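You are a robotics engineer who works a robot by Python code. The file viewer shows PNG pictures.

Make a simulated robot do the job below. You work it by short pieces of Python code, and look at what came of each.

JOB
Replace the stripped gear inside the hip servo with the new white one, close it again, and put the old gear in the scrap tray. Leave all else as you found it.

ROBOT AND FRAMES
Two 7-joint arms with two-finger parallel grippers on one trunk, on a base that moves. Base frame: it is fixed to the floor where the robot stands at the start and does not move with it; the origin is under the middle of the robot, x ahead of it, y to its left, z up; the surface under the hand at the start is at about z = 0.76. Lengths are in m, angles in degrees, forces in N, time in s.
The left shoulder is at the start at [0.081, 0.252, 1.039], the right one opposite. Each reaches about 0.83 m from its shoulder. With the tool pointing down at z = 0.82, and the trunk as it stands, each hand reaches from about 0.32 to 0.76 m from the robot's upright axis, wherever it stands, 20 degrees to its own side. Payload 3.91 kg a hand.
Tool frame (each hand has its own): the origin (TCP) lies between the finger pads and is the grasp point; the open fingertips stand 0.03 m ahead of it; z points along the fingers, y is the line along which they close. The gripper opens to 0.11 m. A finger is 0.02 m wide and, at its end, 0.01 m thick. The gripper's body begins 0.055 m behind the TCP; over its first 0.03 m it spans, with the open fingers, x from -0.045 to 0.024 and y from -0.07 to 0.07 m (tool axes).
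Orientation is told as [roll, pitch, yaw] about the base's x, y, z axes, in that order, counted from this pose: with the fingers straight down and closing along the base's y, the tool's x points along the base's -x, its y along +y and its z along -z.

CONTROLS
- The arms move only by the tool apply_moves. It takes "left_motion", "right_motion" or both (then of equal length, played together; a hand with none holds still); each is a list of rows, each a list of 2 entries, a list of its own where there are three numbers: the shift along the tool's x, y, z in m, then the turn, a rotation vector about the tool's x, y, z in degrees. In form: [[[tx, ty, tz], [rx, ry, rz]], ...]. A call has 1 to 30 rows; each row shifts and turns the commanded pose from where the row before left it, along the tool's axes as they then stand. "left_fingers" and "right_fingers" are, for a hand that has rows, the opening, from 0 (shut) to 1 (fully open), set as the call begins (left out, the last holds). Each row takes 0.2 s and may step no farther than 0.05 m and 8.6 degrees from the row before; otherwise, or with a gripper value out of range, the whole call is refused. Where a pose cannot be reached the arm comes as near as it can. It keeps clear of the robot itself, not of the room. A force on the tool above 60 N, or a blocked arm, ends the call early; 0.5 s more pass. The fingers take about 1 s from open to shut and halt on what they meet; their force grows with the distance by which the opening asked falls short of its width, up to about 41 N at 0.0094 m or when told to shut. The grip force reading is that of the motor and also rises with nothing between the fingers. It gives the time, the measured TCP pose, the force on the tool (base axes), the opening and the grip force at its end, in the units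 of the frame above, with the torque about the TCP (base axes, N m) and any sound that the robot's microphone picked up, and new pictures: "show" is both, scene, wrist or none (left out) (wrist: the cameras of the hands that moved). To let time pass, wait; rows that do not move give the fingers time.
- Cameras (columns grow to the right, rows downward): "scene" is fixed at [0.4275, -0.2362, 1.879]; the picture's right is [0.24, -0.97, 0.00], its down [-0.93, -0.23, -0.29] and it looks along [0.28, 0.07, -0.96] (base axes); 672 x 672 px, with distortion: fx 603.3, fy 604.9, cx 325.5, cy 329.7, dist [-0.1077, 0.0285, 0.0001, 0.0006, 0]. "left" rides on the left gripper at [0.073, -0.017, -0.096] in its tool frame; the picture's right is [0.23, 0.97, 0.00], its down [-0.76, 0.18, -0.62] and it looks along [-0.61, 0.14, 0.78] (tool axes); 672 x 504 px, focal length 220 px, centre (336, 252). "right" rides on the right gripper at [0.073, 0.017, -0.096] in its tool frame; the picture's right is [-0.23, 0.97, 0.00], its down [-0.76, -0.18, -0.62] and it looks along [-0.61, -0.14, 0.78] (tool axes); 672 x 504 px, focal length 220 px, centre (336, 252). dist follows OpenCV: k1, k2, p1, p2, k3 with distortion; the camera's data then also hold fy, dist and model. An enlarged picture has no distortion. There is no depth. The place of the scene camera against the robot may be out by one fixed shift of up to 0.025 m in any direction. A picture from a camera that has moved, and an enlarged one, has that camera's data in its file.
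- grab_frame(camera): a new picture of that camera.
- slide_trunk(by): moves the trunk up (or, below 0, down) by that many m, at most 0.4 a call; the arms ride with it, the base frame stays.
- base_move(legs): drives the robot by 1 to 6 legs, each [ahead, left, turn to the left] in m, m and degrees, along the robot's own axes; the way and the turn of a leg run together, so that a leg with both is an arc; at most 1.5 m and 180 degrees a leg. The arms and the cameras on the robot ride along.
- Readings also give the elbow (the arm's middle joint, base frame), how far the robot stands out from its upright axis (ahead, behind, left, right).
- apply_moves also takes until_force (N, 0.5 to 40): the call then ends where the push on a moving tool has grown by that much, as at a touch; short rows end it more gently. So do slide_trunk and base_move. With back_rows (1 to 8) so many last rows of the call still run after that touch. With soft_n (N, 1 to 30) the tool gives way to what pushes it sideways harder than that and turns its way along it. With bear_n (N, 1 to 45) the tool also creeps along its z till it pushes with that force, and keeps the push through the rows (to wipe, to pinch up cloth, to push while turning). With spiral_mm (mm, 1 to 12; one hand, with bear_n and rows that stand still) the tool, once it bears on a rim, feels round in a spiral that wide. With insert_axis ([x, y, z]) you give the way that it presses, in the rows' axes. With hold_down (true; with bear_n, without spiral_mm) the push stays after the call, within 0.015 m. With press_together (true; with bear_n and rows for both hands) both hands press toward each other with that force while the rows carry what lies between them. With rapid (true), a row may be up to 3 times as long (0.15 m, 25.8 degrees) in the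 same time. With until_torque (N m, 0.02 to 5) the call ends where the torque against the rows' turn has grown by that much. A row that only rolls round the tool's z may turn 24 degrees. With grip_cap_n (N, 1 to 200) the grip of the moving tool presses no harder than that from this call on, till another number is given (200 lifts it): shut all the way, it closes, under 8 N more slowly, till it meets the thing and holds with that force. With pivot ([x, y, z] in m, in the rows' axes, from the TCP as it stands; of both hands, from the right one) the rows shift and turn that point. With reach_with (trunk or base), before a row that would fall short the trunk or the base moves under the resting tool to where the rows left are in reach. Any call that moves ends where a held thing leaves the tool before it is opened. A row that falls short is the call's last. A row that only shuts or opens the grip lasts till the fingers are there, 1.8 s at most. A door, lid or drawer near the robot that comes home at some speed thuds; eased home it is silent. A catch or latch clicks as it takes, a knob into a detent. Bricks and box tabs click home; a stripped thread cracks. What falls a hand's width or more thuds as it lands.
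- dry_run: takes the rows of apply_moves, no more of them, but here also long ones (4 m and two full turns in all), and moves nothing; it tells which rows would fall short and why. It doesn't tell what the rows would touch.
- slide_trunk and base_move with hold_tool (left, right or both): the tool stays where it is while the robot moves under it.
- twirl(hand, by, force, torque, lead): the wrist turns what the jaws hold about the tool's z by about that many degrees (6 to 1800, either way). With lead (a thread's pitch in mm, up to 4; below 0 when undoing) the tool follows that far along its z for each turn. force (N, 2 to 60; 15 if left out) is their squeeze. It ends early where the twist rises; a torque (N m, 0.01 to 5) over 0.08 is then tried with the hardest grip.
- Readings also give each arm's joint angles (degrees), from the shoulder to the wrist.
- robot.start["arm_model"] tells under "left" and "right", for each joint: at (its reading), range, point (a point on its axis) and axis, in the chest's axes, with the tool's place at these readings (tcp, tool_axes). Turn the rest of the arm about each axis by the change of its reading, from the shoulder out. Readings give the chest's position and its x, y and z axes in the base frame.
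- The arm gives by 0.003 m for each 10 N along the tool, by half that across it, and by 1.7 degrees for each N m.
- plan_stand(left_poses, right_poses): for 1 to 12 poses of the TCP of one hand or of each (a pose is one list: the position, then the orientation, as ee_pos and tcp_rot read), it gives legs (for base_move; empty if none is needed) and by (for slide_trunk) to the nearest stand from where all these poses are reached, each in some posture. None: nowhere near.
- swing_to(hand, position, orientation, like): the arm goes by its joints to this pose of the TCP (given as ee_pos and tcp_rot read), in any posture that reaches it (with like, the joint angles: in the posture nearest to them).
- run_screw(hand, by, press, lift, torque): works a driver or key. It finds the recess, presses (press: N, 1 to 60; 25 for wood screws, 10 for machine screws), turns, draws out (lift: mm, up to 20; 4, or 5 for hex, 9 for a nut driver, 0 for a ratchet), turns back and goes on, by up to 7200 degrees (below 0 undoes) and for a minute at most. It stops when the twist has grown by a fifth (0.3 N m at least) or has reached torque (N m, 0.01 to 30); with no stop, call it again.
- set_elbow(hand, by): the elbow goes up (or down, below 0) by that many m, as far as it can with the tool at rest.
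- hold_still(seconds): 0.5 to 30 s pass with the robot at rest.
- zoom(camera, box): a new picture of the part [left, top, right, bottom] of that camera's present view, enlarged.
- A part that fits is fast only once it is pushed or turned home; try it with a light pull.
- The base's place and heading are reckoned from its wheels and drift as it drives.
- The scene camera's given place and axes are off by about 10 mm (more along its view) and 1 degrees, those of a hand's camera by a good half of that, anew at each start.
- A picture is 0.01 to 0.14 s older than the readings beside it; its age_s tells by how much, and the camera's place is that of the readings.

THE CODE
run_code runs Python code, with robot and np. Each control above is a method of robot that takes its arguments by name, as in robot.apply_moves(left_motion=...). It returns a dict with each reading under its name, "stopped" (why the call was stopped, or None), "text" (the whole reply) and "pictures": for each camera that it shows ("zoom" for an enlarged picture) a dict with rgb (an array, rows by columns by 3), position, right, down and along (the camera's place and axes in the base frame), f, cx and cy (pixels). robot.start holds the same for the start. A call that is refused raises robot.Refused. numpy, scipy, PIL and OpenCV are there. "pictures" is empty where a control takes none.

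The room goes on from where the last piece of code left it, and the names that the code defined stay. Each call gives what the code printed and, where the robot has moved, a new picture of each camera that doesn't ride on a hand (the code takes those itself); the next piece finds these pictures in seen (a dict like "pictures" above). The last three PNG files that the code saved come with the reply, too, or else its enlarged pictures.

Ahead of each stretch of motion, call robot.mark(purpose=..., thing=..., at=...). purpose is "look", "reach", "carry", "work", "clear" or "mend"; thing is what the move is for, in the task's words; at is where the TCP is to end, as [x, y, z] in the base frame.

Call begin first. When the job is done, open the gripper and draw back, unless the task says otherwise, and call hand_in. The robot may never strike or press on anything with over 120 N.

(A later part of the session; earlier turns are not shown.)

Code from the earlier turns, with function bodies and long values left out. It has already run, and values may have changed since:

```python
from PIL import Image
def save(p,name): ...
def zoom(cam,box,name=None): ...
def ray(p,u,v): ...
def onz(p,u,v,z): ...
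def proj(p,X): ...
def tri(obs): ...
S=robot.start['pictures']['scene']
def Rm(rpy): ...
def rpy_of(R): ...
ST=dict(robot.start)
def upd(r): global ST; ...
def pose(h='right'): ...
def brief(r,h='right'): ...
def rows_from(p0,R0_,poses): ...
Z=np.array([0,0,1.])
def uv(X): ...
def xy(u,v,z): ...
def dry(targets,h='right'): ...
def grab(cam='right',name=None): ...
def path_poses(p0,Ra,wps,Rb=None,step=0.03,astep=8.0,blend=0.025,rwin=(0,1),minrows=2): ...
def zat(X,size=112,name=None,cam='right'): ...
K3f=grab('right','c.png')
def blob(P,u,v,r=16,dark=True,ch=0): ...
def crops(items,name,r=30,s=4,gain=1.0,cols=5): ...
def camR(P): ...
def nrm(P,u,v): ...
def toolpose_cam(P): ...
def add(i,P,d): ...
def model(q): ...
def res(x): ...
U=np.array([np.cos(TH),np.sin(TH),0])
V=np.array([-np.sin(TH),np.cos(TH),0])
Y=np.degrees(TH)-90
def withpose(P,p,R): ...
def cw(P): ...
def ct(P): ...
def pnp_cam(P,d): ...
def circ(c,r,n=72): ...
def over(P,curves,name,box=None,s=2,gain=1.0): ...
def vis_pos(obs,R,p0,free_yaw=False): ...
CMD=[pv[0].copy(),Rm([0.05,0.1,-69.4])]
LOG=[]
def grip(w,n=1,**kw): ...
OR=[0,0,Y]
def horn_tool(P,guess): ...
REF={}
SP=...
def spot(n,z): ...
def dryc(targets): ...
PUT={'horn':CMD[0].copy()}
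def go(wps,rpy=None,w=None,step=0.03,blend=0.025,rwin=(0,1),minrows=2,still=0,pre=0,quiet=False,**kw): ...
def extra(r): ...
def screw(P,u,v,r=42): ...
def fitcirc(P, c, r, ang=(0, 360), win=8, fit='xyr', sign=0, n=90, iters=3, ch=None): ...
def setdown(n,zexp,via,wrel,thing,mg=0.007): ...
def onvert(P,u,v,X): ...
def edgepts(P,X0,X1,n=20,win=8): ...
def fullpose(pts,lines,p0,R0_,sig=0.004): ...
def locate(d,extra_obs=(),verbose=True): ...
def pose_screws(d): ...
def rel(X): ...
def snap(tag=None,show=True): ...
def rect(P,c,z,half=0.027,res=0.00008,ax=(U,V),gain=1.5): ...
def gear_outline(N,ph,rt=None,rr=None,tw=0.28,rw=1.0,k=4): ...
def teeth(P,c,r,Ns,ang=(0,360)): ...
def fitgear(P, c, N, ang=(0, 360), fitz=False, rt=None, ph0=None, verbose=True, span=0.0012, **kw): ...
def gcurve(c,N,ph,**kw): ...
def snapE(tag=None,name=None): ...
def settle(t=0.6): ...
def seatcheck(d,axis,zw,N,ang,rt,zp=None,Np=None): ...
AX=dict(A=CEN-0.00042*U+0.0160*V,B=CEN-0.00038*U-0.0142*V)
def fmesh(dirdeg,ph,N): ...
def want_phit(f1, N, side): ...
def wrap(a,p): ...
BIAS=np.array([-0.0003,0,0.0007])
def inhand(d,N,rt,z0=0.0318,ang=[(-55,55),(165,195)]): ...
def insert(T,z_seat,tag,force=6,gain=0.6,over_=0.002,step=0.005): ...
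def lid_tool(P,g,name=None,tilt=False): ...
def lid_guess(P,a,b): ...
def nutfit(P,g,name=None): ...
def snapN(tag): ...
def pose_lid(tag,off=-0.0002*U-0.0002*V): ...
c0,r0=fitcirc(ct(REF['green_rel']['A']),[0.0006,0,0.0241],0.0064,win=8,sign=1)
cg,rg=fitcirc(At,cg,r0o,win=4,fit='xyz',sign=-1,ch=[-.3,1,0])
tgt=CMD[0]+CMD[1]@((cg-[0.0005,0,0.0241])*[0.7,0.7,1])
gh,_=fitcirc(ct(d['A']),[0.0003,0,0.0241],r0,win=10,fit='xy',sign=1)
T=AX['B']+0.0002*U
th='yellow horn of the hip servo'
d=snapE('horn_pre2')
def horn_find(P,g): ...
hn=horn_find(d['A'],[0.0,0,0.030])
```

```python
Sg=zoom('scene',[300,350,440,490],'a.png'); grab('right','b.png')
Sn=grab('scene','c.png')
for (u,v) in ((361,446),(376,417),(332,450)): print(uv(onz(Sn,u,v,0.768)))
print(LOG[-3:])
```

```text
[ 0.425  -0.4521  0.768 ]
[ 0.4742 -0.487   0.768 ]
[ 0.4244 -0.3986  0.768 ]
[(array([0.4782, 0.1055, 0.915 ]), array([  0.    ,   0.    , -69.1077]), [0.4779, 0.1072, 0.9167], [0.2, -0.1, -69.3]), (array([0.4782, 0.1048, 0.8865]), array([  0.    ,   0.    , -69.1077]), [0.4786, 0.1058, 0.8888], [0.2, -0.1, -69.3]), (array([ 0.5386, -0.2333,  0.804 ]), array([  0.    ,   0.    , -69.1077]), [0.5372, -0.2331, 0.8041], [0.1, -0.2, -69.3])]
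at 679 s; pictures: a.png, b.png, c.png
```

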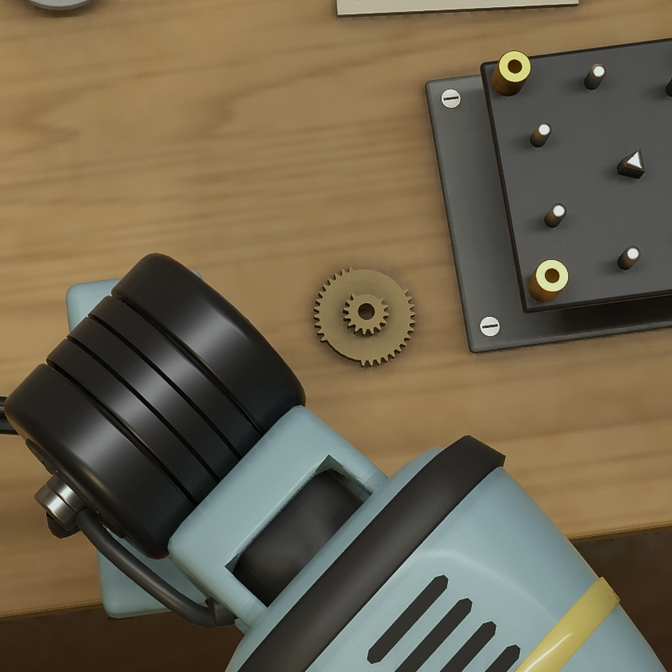

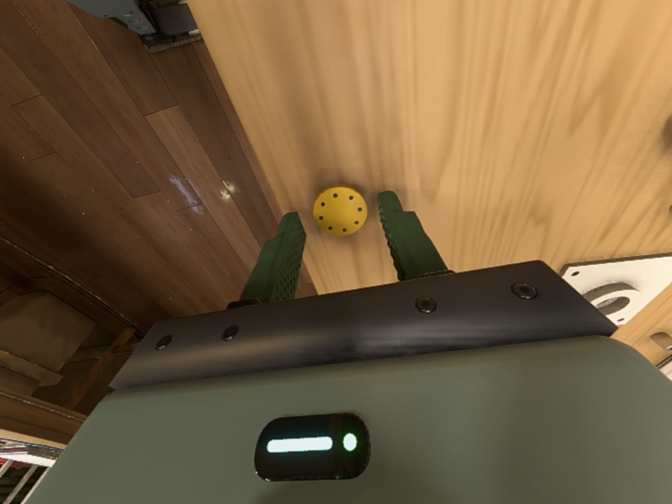

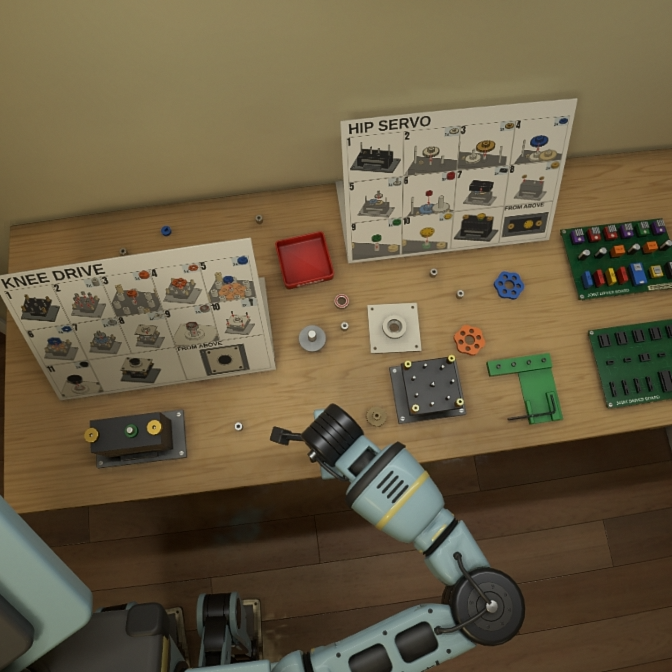

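```python
tgt=CMD[0]+CMD[1]@((hn[:3]-[0.0003,0,0.0222])*[0.7,0.7,1])
go([tgt],step=0.005,still=1)
grip(0.0,grip_cap_n=200)
d=snapE('horn_on2'); hh=horn_find(d['A'],[0.0003,0,0.0222])
T=np.array([0.4783,0.1055,0])+Rm(OR)@np.array([0.00051-hh[0],-0.00002-hh[1],0]); print(rel(T))
robot.mark(purpose='carry',thing=th,at=list(T+0.902*Z))
go([tgt*[1,1,0]+0.92*Z,T+0.940*Z,T+0.917*Z],OR,step=0.035,blend=[0.045,0.015]); brief(settle(0.8))
d=snapE('horn_hover'); save(d['A'],'a.png'); save(d['C'],'b.png'); hh=horn_find(d['A'],hh[:3])
```

```text
t 679.9 pos [0.5382, -0.2314, 0.794] rot [0.0, -0.1, -69.2] F [-0.7, -0.3, 0.5] T [-0.02, 0.01, -0.02] w 0.0495 g 0.0 stopped None
   read-cmd mm [-0.8  1.8 -0.1] {}
t 680.9 pos [0.5382, -0.2314, 0.794] rot [0.1, -0.1, -69.2] F [0.4, 0.5, 0.0] T [-0.02, -0.01, 0.01] w 0.0341 g 40.3 stopped None
   read-cmd mm [-0.8  1.8 -0.1] {'right_mean force': [-0.14, 0.01, 0.06]}
horn in tool mm [-0.26  0.05 20.39] rot [-0.08 -0.21 -0.27] res 0.21
[ -0.5 -13.6   0. ]
t 685.2 pos [0.4769, 0.1078, 0.9155] rot [0.1, -0.1, -69.2] F [-0.1, -1.0, -0.6] T [-0.03, -0.02, -0.01] w 0.0341 g 41.0 stopped None
   read-cmd mm [-1.1  1.6 -1.5] {}
t 686.0 pos [0.477, 0.1083, 0.9157] rot [0.1, -0.1, -69.2] F [0.2, -0.7, 0.1] T [0.01, 0.02, 0.01] w 0.0341 g 41.0 stopped None
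pose [0.4772 0.107  0.9163] d uvz mm [-0.4   1.04 -0.69] rpy [ -0.    -0.   -69.16] res 0.29 1.5
horn in tool mm [-0.47 -0.01 20.38] rot [ 0.07  0.28 -0.24] res 0.23
at 686 s; pictures: scene, a.png, b.png
```

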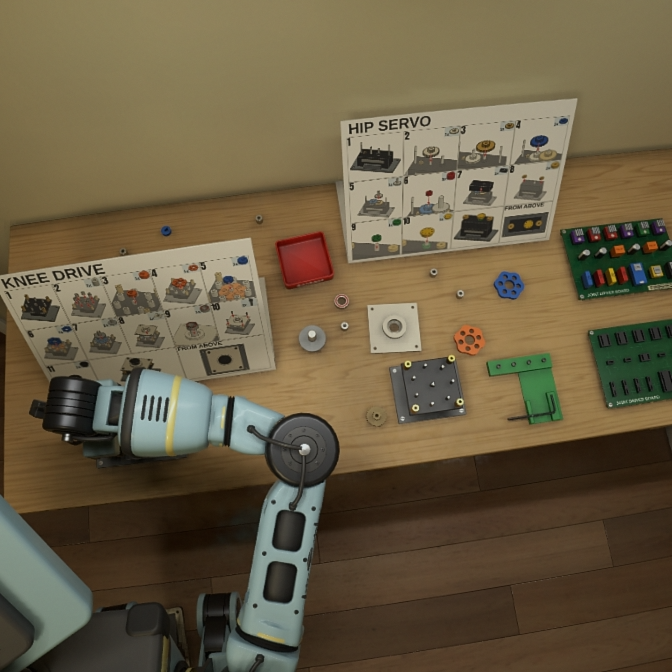

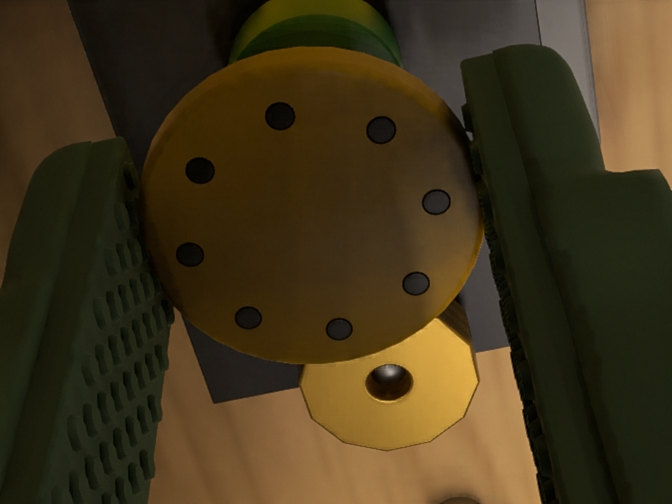

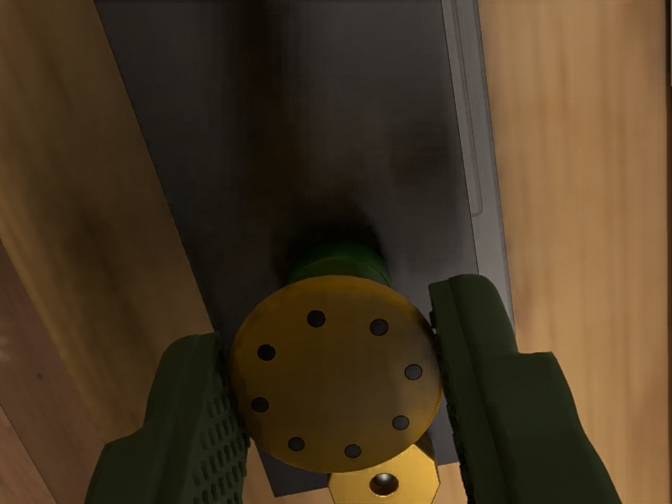

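```python
T=np.array([0.4783,0.1055,0])+Rm(OR)@np.array([0.00051-hh[0],-0.00002-hh[1],0])+0.0001*U
d=insert(T,0.88004+hh[2],'horn',force=6,gain=0.7,over_=0.002,step=0.004); save(d['A'],'b.png'); h2=horn_find(d['A'],hh[:3]); print('horn top over seat mm',(d['vis'][0][2]-h2[2]-0.88004)*1e3)
```

```text
xy err mm [ 0.56 -0.83 -0.  ]
t 687.8 pos [0.4782, 0.1079, 0.9001] rot [0.2, -0.2, -69.4] F [1.1, -1.5, 1.8] T [-0.05, -0.03, 0.05] w 0.0341 g 40.9 stopped None
   read-cmd mm [-0.3  2.1  1. ] {'heard': 'snap'}
pose [0.4786 0.1061 0.9   ] d uvz mm [0.18 0.29 0.84] rpy [ -0.    -0.   -69.17] res 0.29 1.5
height over seat mm -0.47
horn in tool mm [-0.46  0.   20.36] rot [ 0.04  0.27 -0.26] res 0.13
horn top over seat mm -0.4482923780441128
at 688 s; pictures: scene, a.png, b.png
```

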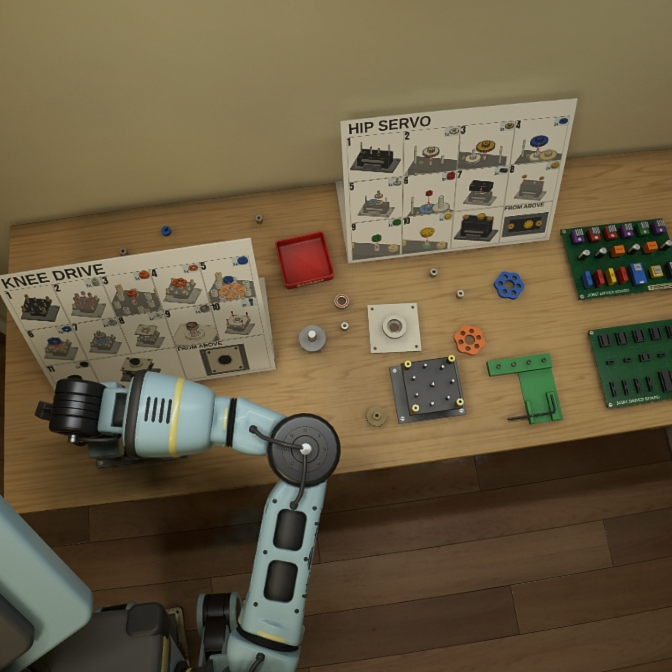

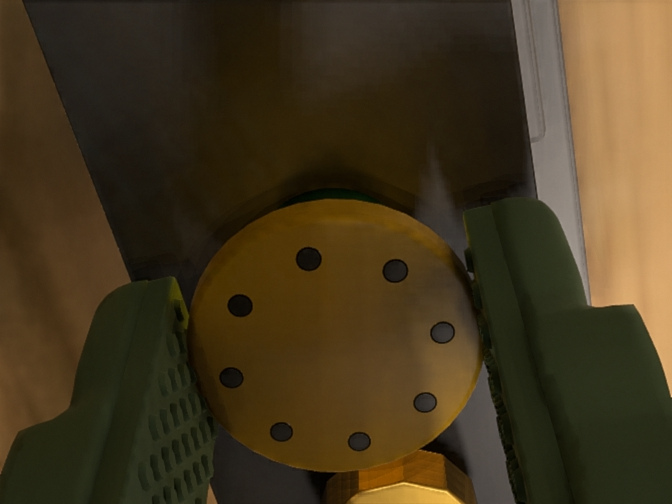

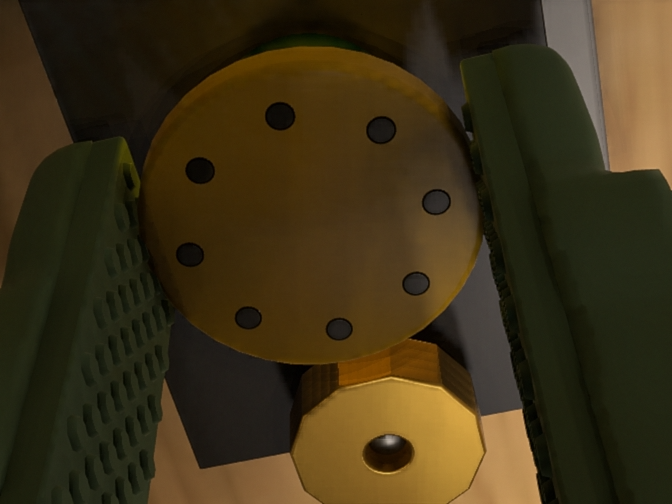

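```python
robot.mark(purpose='work',thing=th,at=list(CMD[0]))
z0=CMD[0].copy()
r=go([z0-0.0025*Z],step=0.002,still=3)
d=snapE('horn_press'); print('top',d['vis'][0][2]-hh[2])
r=go([z0+0.0017*Z],step=0.002,still=3)
d=snapE('horn_pull'); print('top',d['vis'][0][2]-horn_find(d['A'],hh[:3])[2]); save(d['A'],'a.png')
```

```text
t 688.9 pos [0.4783, 0.1079, 0.9] rot [0.2, -0.1, -69.4] F [0.9, -1.2, 7.7] T [-0.04, -0.02, 0.02] w 0.0341 g 40.5 stopped None
   read-cmd mm [-0.2  2.1  3.4] {'right_mean force': [1.0, -0.99, 6.65]}
pose [0.4787 0.1062 0.8998] d uvz mm [0.27 0.3  3.17] rpy [ -0.    -0.   -69.17] res 0.29 1.4
top 0.8793948012071009
t 690.2 pos [0.4793, 0.1059, 0.9007] rot [0.1, -0.1, -69.4] F [-0.4, 0.7, -0.5] T [0.0, 0.0, -0.01] w 0.0341 g 40.6 stopped None
   read-cmd mm [ 0.8  0.1 -0.1] {'right_mean force': [0.28, 0.0, -0.67]}
pose [0.4786 0.106  0.9006] d uvz mm [ 0.1   0.21 -0.22] rpy [ -0.    -0.   -69.17] res 0.3 1.5
horn in tool mm [-0.45 -0.   20.35] rot [ 0.01  0.28 -0.26] res 0.15
top 0.8802462262258631
at 690 s; pictures: scene, a.png
```

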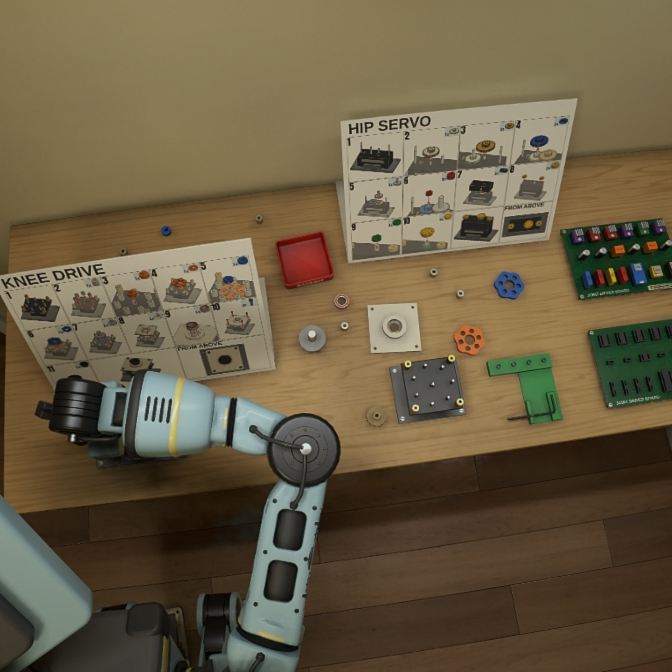

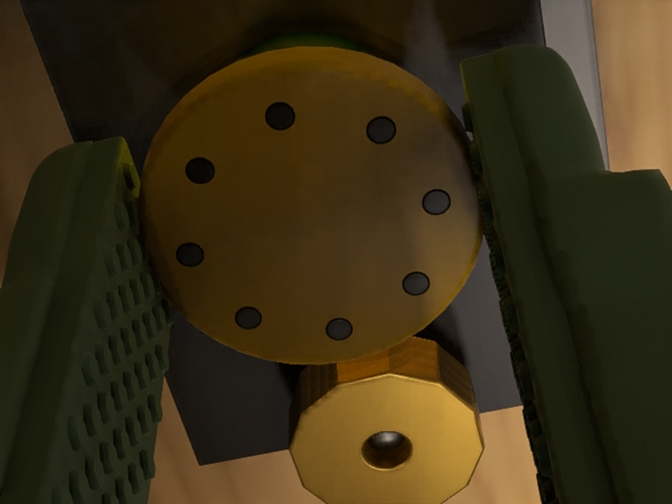

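```python
r=go([z0+0.0030*Z],step=0.002,still=4)
d=snapE('horn_pull2'); print('top',d['vis'][0][2]-horn_find(d['A'],hh[:3])[2]); save(d['A'],'a.png')
```

```text
t 691.5 pos [0.4785, 0.1072, 0.9024] rot [0.1, -0.1, -69.4] F [-0.2, -0.3, -0.7] T [0.02, 0.03, 0.01] w 0.0341 g 40.3 stopped None
   read-cmd mm [-0.   1.4  0.3] {'right_mean force': [0.41, -0.18, -0.77]}
pose [0.4787 0.1061 0.9022] d uvz mm [0.23 0.21 0.14] rpy [ -0.    -0.   -69.17] res 0.29 1.5
horn in tool mm [-0.45 -0.   20.34] rot [ 0.01  0.29 -0.26] res 0.13
top 0.8819033966938763
at 692 s; pictures: scene, a.png
```

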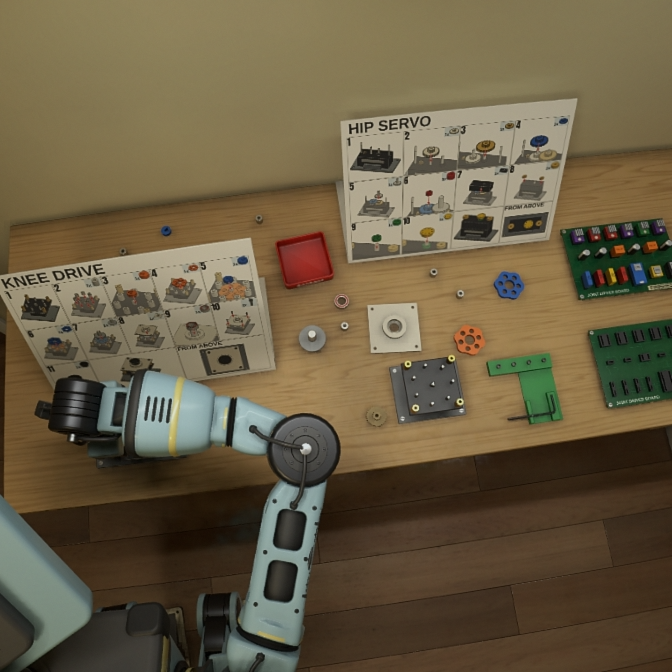

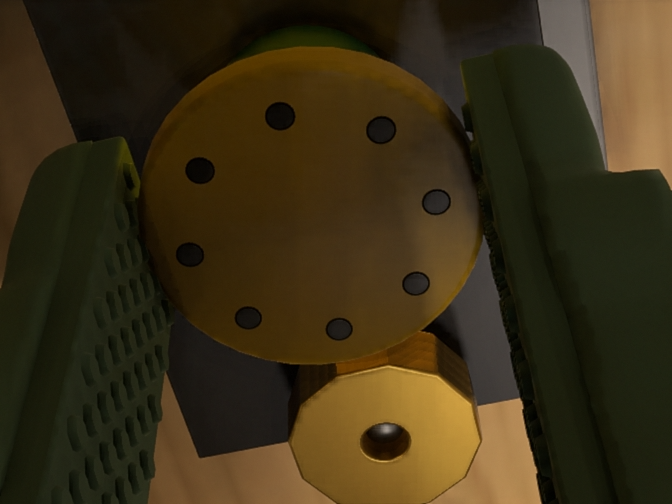

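```python
r=go([z0-0.0035*Z],step=0.003,still=2)
d=snapE('horn_press2'); print('top',d['vis'][0][2]-horn_find(d['A'],hh[:3])[2])
robot.mark(purpose='clear',thing=th,at=list(z0+0.035*Z))
r=go([z0+0.0005*Z],w=0.050,step=0.003,still=2)
d=snapE('horn_rel2'); h3=horn_find(d['A'],hh[:3]); print('top',d['vis'][0][2]-h3[2]); save(d['A'],'a.png')
# where the old gear lies, and the knee drive beside it
Sg=zoom('scene',[345,335,465,455],'b.png')
for nme,(u,v,z) in dict(old=(366,417,0.774),ref_sleeve=(238,426,0.777)).items(): pass
Sn=grab('scene')
print('old',uv(onz(Sg,(376.3-345)*5.6,(415.0-335)*5.6,0.774)))
for k,P,(u,v),z in (('new gear ref',S,(294,418.5),0.774),('old now',Sn,(376.5,416.3),0.774),('tray',Sn,(305,261),0.765)): print(k,uv(onz(P,u,v,z)))
```

```text
t 692.8 pos [0.4793, 0.106, 0.8999] rot [0.2, -0.1, -69.4] F [0.1, -1.0, 10.3] T [-0.07, 0.0, -0.02] w 0.0341 g 40.7 stopped None
   read-cmd mm [0.8 0.2 4.3] {'right_mean force': [0.05, -1.41, 9.97]}
pose [0.4788 0.1063 0.8998] d uvz mm [0.42 0.34 4.19] rpy [ -0.    -0.   -69.17] res 0.29 1.4
horn in tool mm [-0.46 -0.01 20.36] rot [ 0.02  0.24 -0.26] res 0.18
top 0.8794418847413384
t 693.7 pos [0.4779, 0.1076, 0.8979] rot [0.2, -0.1, -69.4] F [0.1, -0.3, -0.6] T [0.02, 0.0, 0.01] w 0.0505 g 0.0 stopped None
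   read-cmd mm [-0.6  1.8 -1.7] {'right_mean force': [-0.04, 0.11, 0.17]}
pose [0.4776 0.106  0.899 ] d uvz mm [-0.79  0.54 -0.6 ] rpy [ -0.    -0.   -69.17] res 0.29 1.5
horn in tool mm [-0.83  1.09 19.84] rot [-0.02 -0.   -0.37] res 0.15
top 0.8791670686251035
old [ 0.4756 -0.4878  0.774 ]
new gear ref [ 0.4893 -0.3365  0.774 ]
old now [ 0.4745 -0.4875  0.774 ]
tray [ 0.8014 -0.3923  0.765 ]
at 694 s; pictures: scene, a.png, b.png
```

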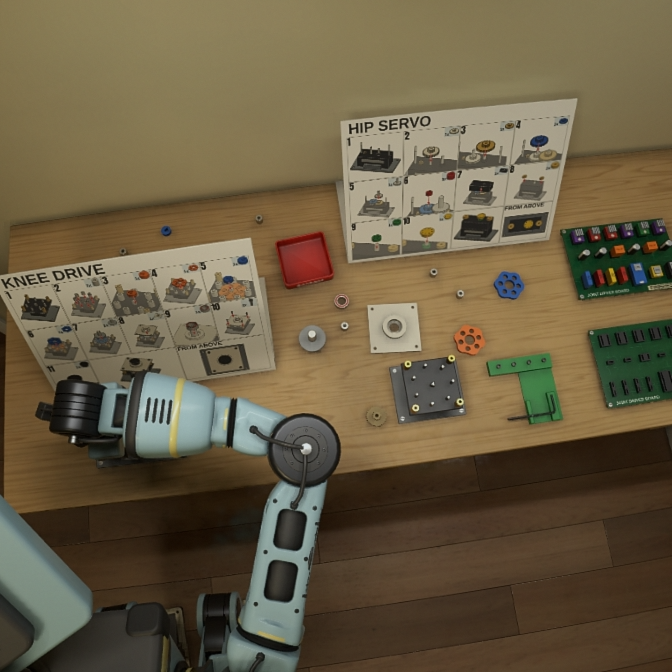

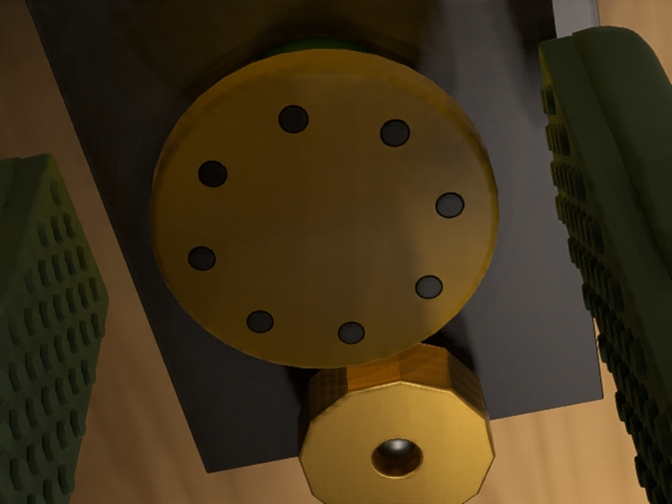

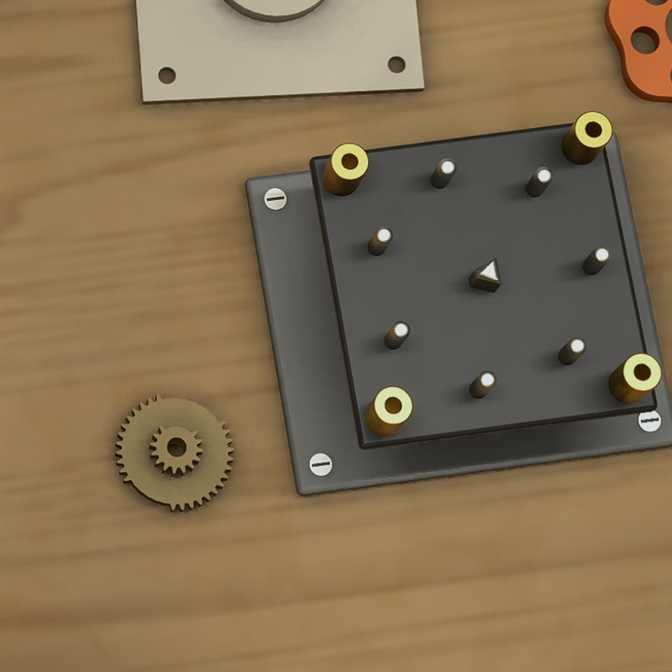

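```python
OFF=np.array([-0.0045,-0.0105,0])
for k,(u,v),z in (('hip BL',(347.5,263.5),.762),('hip BR',(549,240),.762),('hip back foot',(335,183),.762),('hip TL',(341,121),1.035),('knee BR',(274,369),.762),('knee back foot',(265,277),.762),('knee TR',(252,239),1.035),('knee TL',(0,276),1.035)): print(k,uv(onz(Sn,u,v,z))+OFF)
SP['old']=(0.4705,-0.498); th='stripped gear'
dryc([spot('old',0.89),spot('old',0.797),spot('old',0.92)])
robot.mark(purpose='reach',thing=th,at=list(spot('old',0.7975)))
go([CMD[0]*[1,1,0]+0.935*Z,xy(0.48,-0.25,0.93),spot('old',0.905),spot('old',0.822)],OR,step=0.04,blend=[0.015,0.05,0.05]); brief(settle(0.5))
d=snapE('old_pre3','a.png'); grab('right','b.png'); zoom('scene',[70,385,210,485],'c.png')
```

```text
hip BL [ 0.7822 -0.4869  0.762 ]
hip BR [ 0.7848 -0.9076  0.762 ]
hip back foot [ 0.9676 -0.4856  0.762 ]
hip TL [ 0.9226 -0.4857  1.035 ]
knee BR [ 0.5849 -0.3191  0.762 ]
knee back foot [ 0.7739 -0.3198  0.762 ]
knee TR [ 0.7258 -0.3212  1.035 ]
knee TL [0.7163 0.0763 1.035 ]
every row is in reach
t 698.0 pos [0.6154, -0.2966, 0.8223] rot [0.2, -0.1, -69.4] F [1.0, 0.0, 0.1] T [-0.03, 0.01, -0.01] w 0.0505 g 0.1 stopped None
   read-cmd mm [-1.8  0.9  0.3] {}
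t 698.5 pos [0.6154, -0.2966, 0.8223] rot [0.2, -0.1, -69.4] F [-0.4, -0.5, 0.6] T [0.0, -0.05, 0.01] w 0.0505 g 0.0 stopped None
at 698 s; pictures: scene, a.png, b.png, c.png
```

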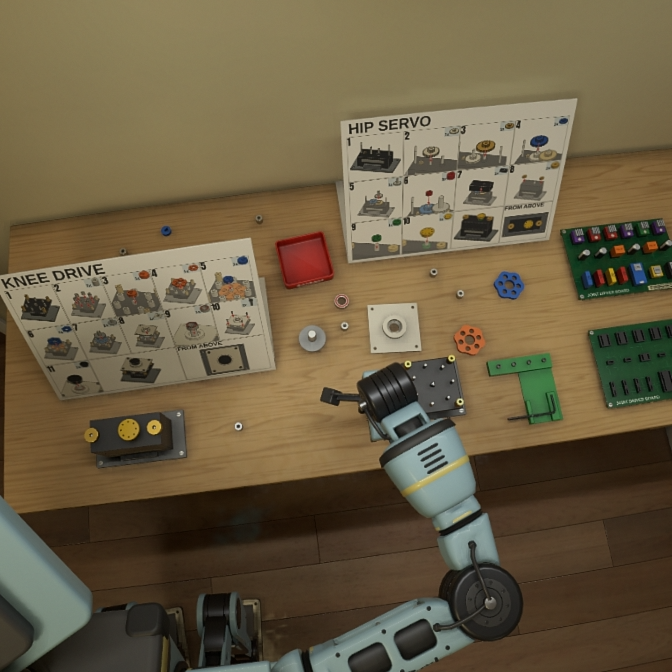

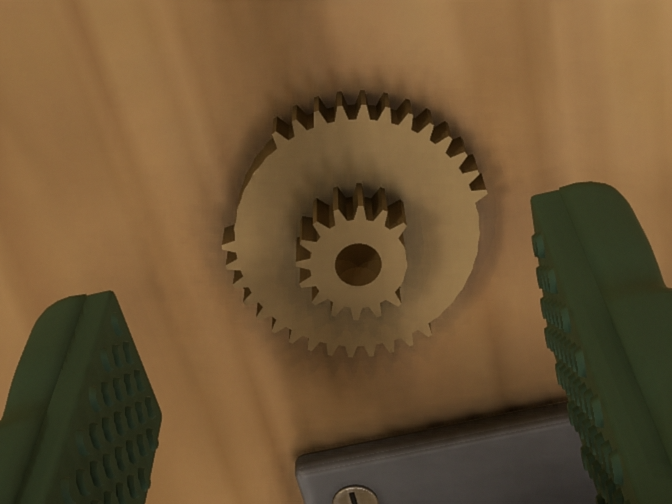

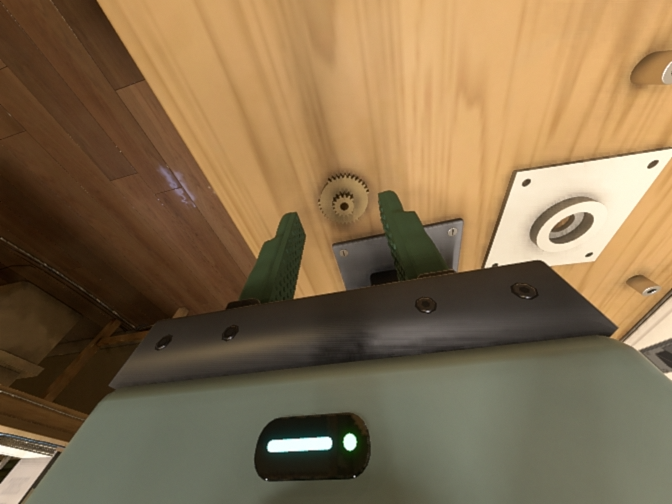

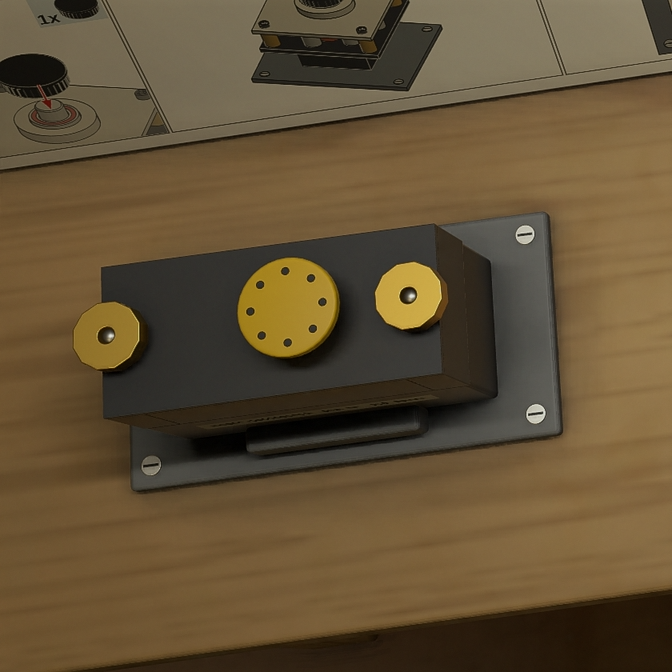

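```python
Et=ct(d['E']); g=onz(Et,358,264,0.0485); print(g)
co,_=fitgear(Et,[g[0],g[1],0.056],38,ang=[(-22,65),(150,260)],rt=0.0199,fitz=True)
mv=co+BIAS-[-0.002,0,0.0322]; print(mv)
r=go([CMD[0]+CMD[1]@mv],w=0.032,step=0.006,until_force=5)
if not r['stopped']:
    grip(0.0,grip_cap_n=25)
    d=snapE('old_on3','a.png'); ih,_=fitgear(ct(d['E']),[-0.002,0,0.0315],38,ang=[(-22,50),(165,195)],rt=0.0199,fitz=True)
    TR=xy(0.794,-0.402,0)
    robot.mark(purpose='carry',thing=th,at=list(TR+0.80*Z))
    go([CMD[0]*[1,1,0]+0.885*Z,xy(0.485,-0.47,0.915)],step=0.03,blend=0.02)
    print(ST['right_elbow'],ST['stands out'])
    ps=robot.plan_stand(right_poses=[list(TR+0.80*Z)+[0,0,Y],list(TR+0.90*Z)+[0,0,Y]]); print(ps['text'] if isinstance(ps,dict) else ps)
    grab('right','b.png')
```

```text
[-0.0031  0.0029  0.0485]
gear N 38 c mm [-3.15  2.92 56.25] rel  phase deg 5.86 score 0.845
[-0.0014  0.0029  0.0248]
t 700.2 pos [0.6204, -0.297, 0.7974] rot [0.2, -0.1, -69.4] F [0.4, 0.4, 0.0] T [-0.02, -0.01, 0.01] w 0.0323 g 0.1 stopped None
   read-cmd mm [-0.   0.8  0.2] {}
t 701.2 pos [0.6204, -0.297, 0.7975] rot [0.2, -0.1, -69.4] F [-0.5, 0.4, -0.4] T [0.01, 0.02, -0.01] w 0.0142 g 21.5 stopped None
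   read-cmd mm [-0.   0.8  0.3] {'right_mean force': [0.02, -0.2, -0.09]}
gear N 38 c mm [-1.6   0.03 31.67] rel  phase deg 6.17 score 0.883
t 703.0 pos [0.6192, -0.266, 0.9163] rot [0.2, -0.1, -69.4] F [0.5, 0.1, 0.1] T [0.0, -0.01, -0.04] w 0.0142 g 21.3 stopped None
   read-cmd mm [-1.5  0.1  1.3] {}
[0.3869, -0.4554, 1.0381] [0.538, 0.316, 0.616, 0.631]
legs: [[0.225, -0.15, 0.0]]
by: 0.0
at 703 s; pictures: scene, a.png, b.png
```

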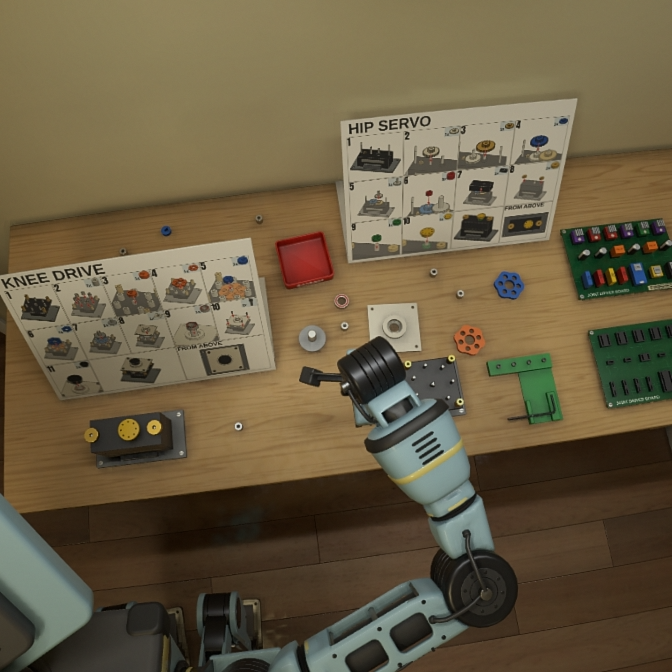

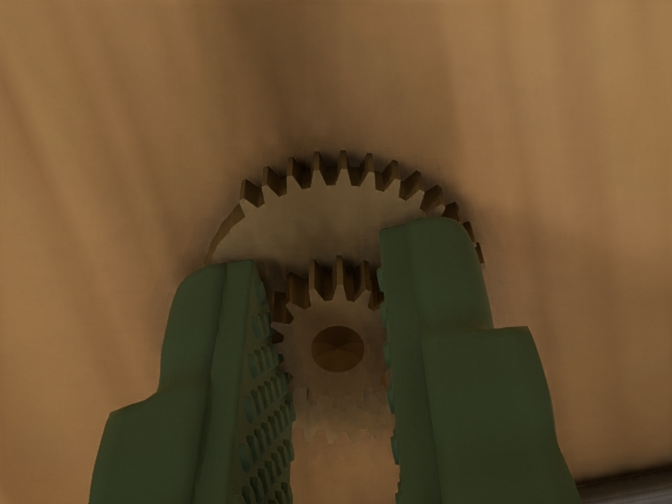

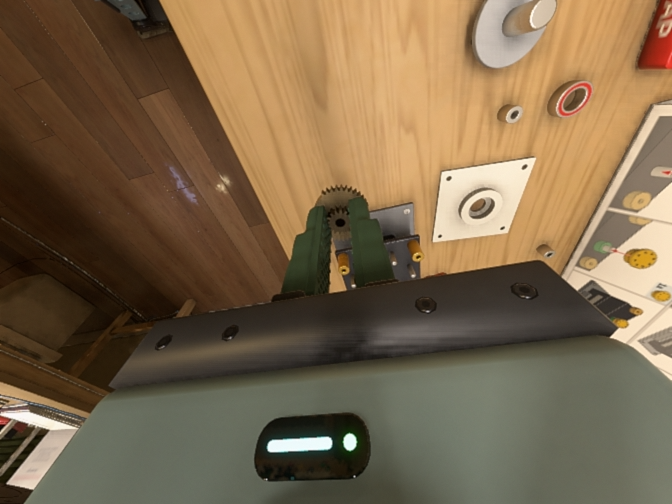

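```python
for a,l in ((0.12,-0.08),(0.14,-0.08),(0.16,-0.08),(0.16,-0.11),(0.18,-0.10)):
    sh=a*U+l*V; print(a,l,end=' '); dryc([xy(0.70,-0.47,0.915)-sh,TR+0.89*Z-sh,TR+0.797*Z-sh,TR+0.797*Z-sh+0.012*U])
# how far knees and hips stand out, from the hand camera's earlier pictures
A,B=cw(K3f),cw(REF['lid_on']['F']); print(uv(onz(A,163,45,0.42)),uv(onz(A,225,170,0.42)),uv(onz(A,92,262,0.75)))
```

```text
0.12 -0.08 every row is in reach
0.14 -0.08 every row is in reach
0.16 -0.08 every row is in reach
0.16 -0.11 every row is in reach
0.18 -0.1 every row is in reach
[0.1612 0.14   0.42  ] [ 0.1479 -0.1171  0.42  ] [ 0.0255 -0.141   0.75  ]
at 703 s; pictures: scene
```

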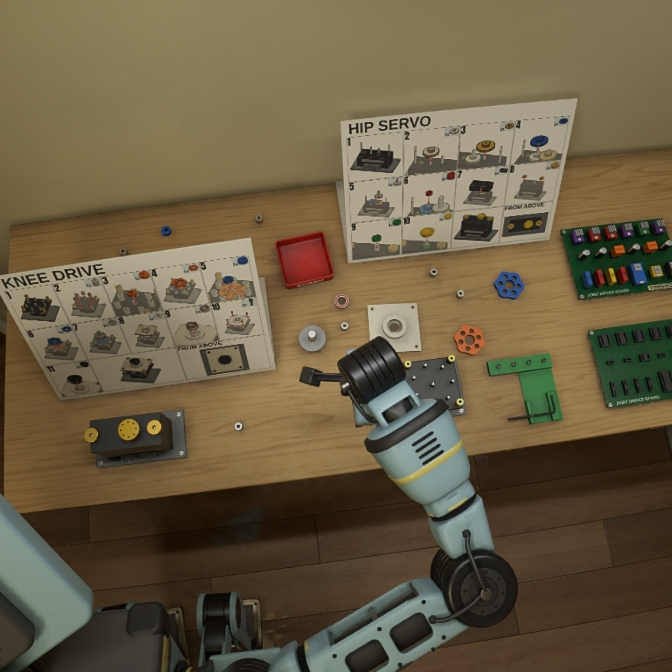

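```python
r=upd(robot.base_move(legs=[[0.145,-0.08,0]])); brief(r); r=settle(0.6); brief(r); print(r['robot x, y, heading'],r['right_elbow'],uv(r['right_elbow']),uv(r['right_ee_pos']),uv(r['left_ee_pos']))
F=grab('right','a.png'); zoom('scene',[230,200,470,440],'b.png')
```

```text
t 704.8 pos [0.7797, -0.2865, 0.9157] rot [0.1, -0.1, -69.1] F [0.1, -0.1, 0.0] T [0.01, -0.01, -0.02] w 0.0142 g 22.0 stopped None
t 705.4 pos [0.7796, -0.2863, 0.9161] rot [0.1, -0.1, -69.1] F [0.8, -0.5, -0.7] T [0.0, 0.01, -0.03] w 0.0142 g 21.0 stopped None
[0.1591, -0.0229, 21.1] [0.5483, -0.4777, 1.0422] [ 0.3419 -0.6418  1.0422] [ 0.6262 -0.5455  0.9161] [0.5882 0.2874 1.0251]
at 705 s; pictures: scene, a.png, b.png
```

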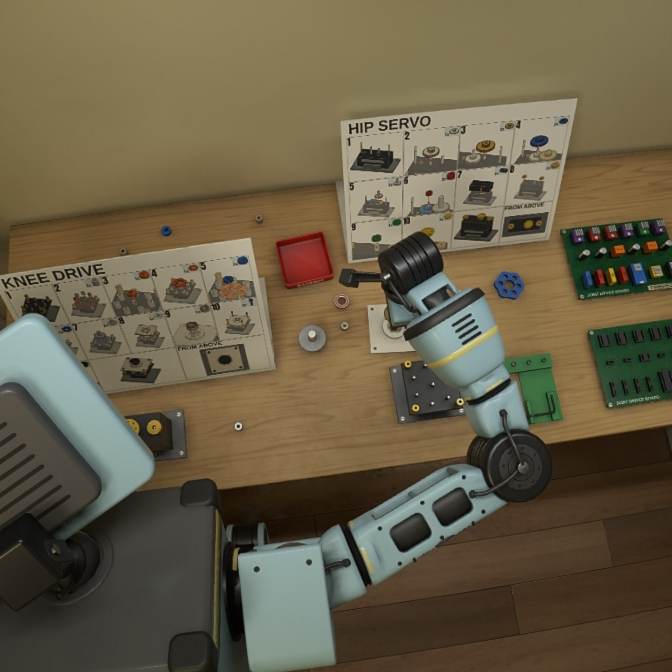

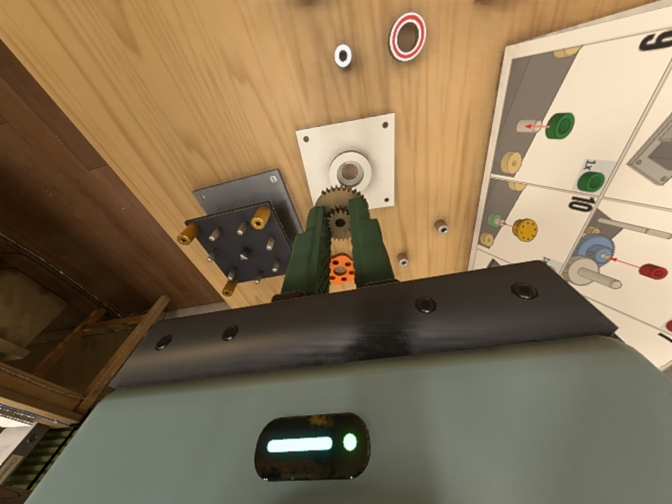

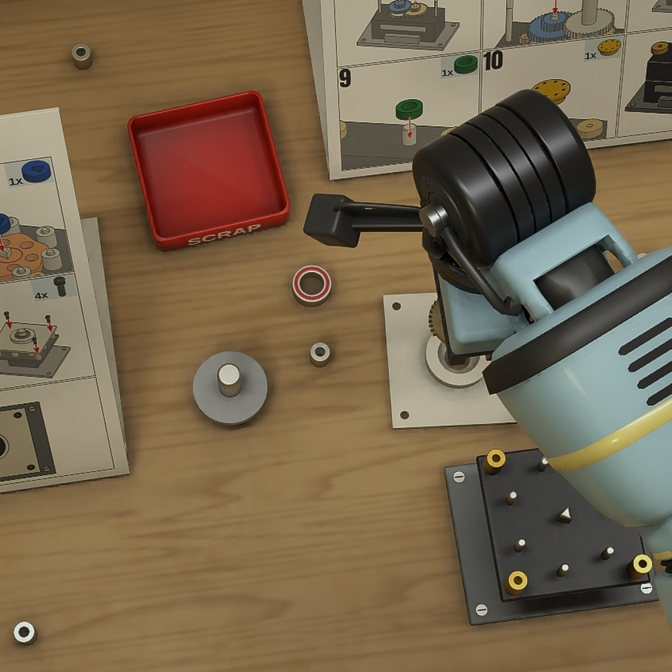

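```python
Fc=cw(F); print('hip card corner',uv(onz(Fc,506,46,0.762)),'knee screw',uv(onz(Fc,273,178,0.768)))
Fo=cw(grab('right')); p,R=pose(); CMD[0]=p.copy(); CMD[1]=Rm(OR)
TR=xy(0.792,-0.405,0)
dryc([xy(0.72,-0.46,0.912),TR+0.88*Z,TR+0.795*Z])
robot.mark(purpose='carry',thing=th,at=list(TR+0.80*Z))
r=go([xy(0.72,-0.46,0.912),TR+0.89*Z,TR+0.845*Z],OR,step=0.03,blend=[0.04,0.025]); r=settle(0.5); print(uv(r['right_elbow']))
F=grab('right','a.png'); Zt=zoom('right',[235,110,445,268],'b.png'); zoom('scene',[230,160,470,400],'c.png')
```

```text
hip card corner [ 0.7844 -0.4893  0.762 ] knee screw [ 0.5514 -0.5444  0.768 ]
every row is in reach
t 708.3 pos [0.8851, -0.0951, 0.8451] rot [0.1, -0.1, -69.1] F [-0.6, 0.8, -0.2] T [0.02, 0.02, -0.02] w 0.0142 g 21.2 stopped None
   read-cmd mm [0.7 0.8 0.1] {}
[ 0.5042 -0.5136  1.0207]
at 709 s; pictures: scene, a.png, b.png, c.png
```

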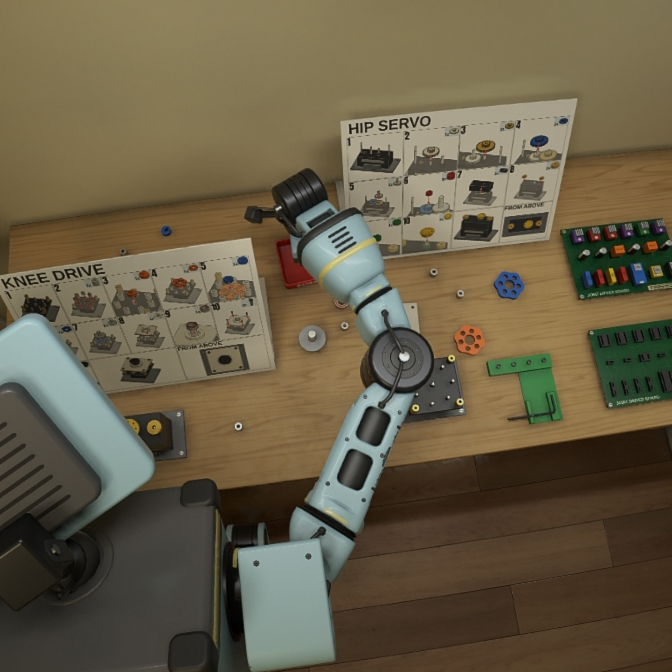

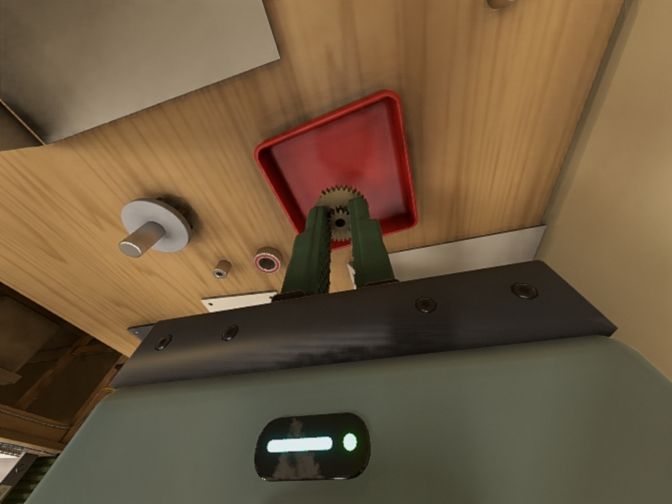

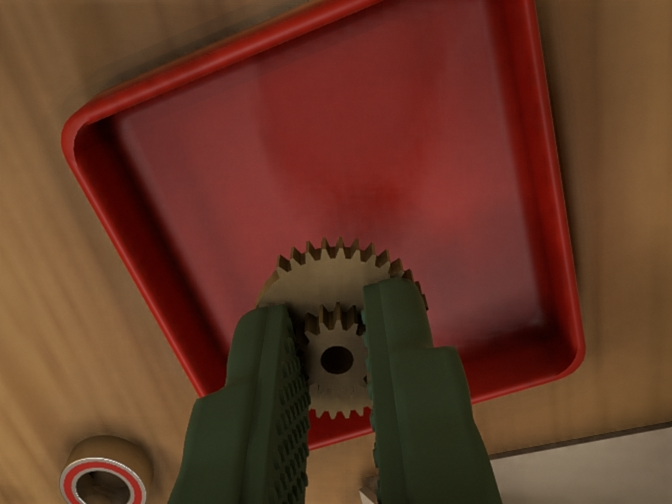

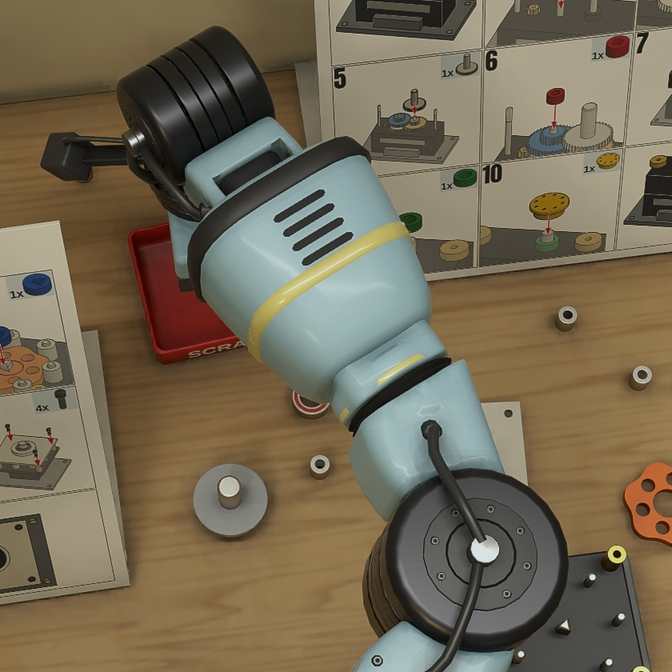

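```python
Zc=cw(Zt); a,b=onz(Zc,115,120,0.764),onz(Zc,548,320,0.764); print('tray floor centre',uv((a+b)/2),'hand',uv(CMD[0]),uv(a),uv(b))
dv=(a+b)/2-CMD[0]; dv[2]=0
if np.linalg.norm(dv)<0.018:
    go([CMD[0]+0.5*dv-0.036*Z],step=0.015,quiet=True)
    r=go([CMD[0]*[1,1,0]+0.792*Z],step=0.004,until_force=3)
    if r['stopped']:
        robot.mark(purpose='clear',thing=th,at=list(xy(0.60,-0.50,0.97)))
        grip(0.034); zoom('right',[235,110,445,268],'a.png')
        go([CMD[0]*[1,1,0]+0.885*Z,xy(0.72,-0.46,0.93),xy(0.60,-0.52,0.97)],step=0.035,blend=[0.03,0.04])
        zoom('scene',[255,215,355,315],'b.png'); zoom('scene',[60,330,300,520],'c.png')
```

```text
tray floor centre [ 0.7977 -0.4045  0.764 ] hand [ 0.792 -0.405  0.845] [ 0.7493 -0.3658  0.764 ] [ 0.846  -0.4431  0.764 ]
t 711.4 pos [0.8883, -0.0947, 0.8013] rot [0.1, -0.1, -69.1] F [0.3, 0.1, 0.1] T [-0.03, -0.02, 0.01] w 0.0142 g 21.7 stopped stopped in row 4 (right hand): the force on the tool changed by as much as was asked; the commanded pose now lies on the row's line, as far along as the tool got
   read-cmd mm [ 1.4 -0.   0. ] {}
t 712.0 pos [0.8882, -0.0947, 0.8012] rot [0.1, -0.1, -69.1] F [0.7, -0.2, 0.6] T [0.0, -0.02, 0.03] w 0.0339 g 0.2 stopped None
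   read-cmd mm [ 1.3 -0.  -0.1] {'right_mean force': [-0.01, -0.15, -0.24]}
t 715.1 pos [0.7467, -0.2724, 0.9689] rot [0.1, -0.1, -69.1] F [0.0, 0.2, -0.2] T [0.02, 0.0, -0.02] w 0.0339 g 0.0 stopped None
   read-cmd mm [ 0.7 -0.6 -1.1] {}
at 715 s; pictures: scene, a.png, b.png, c.png
```

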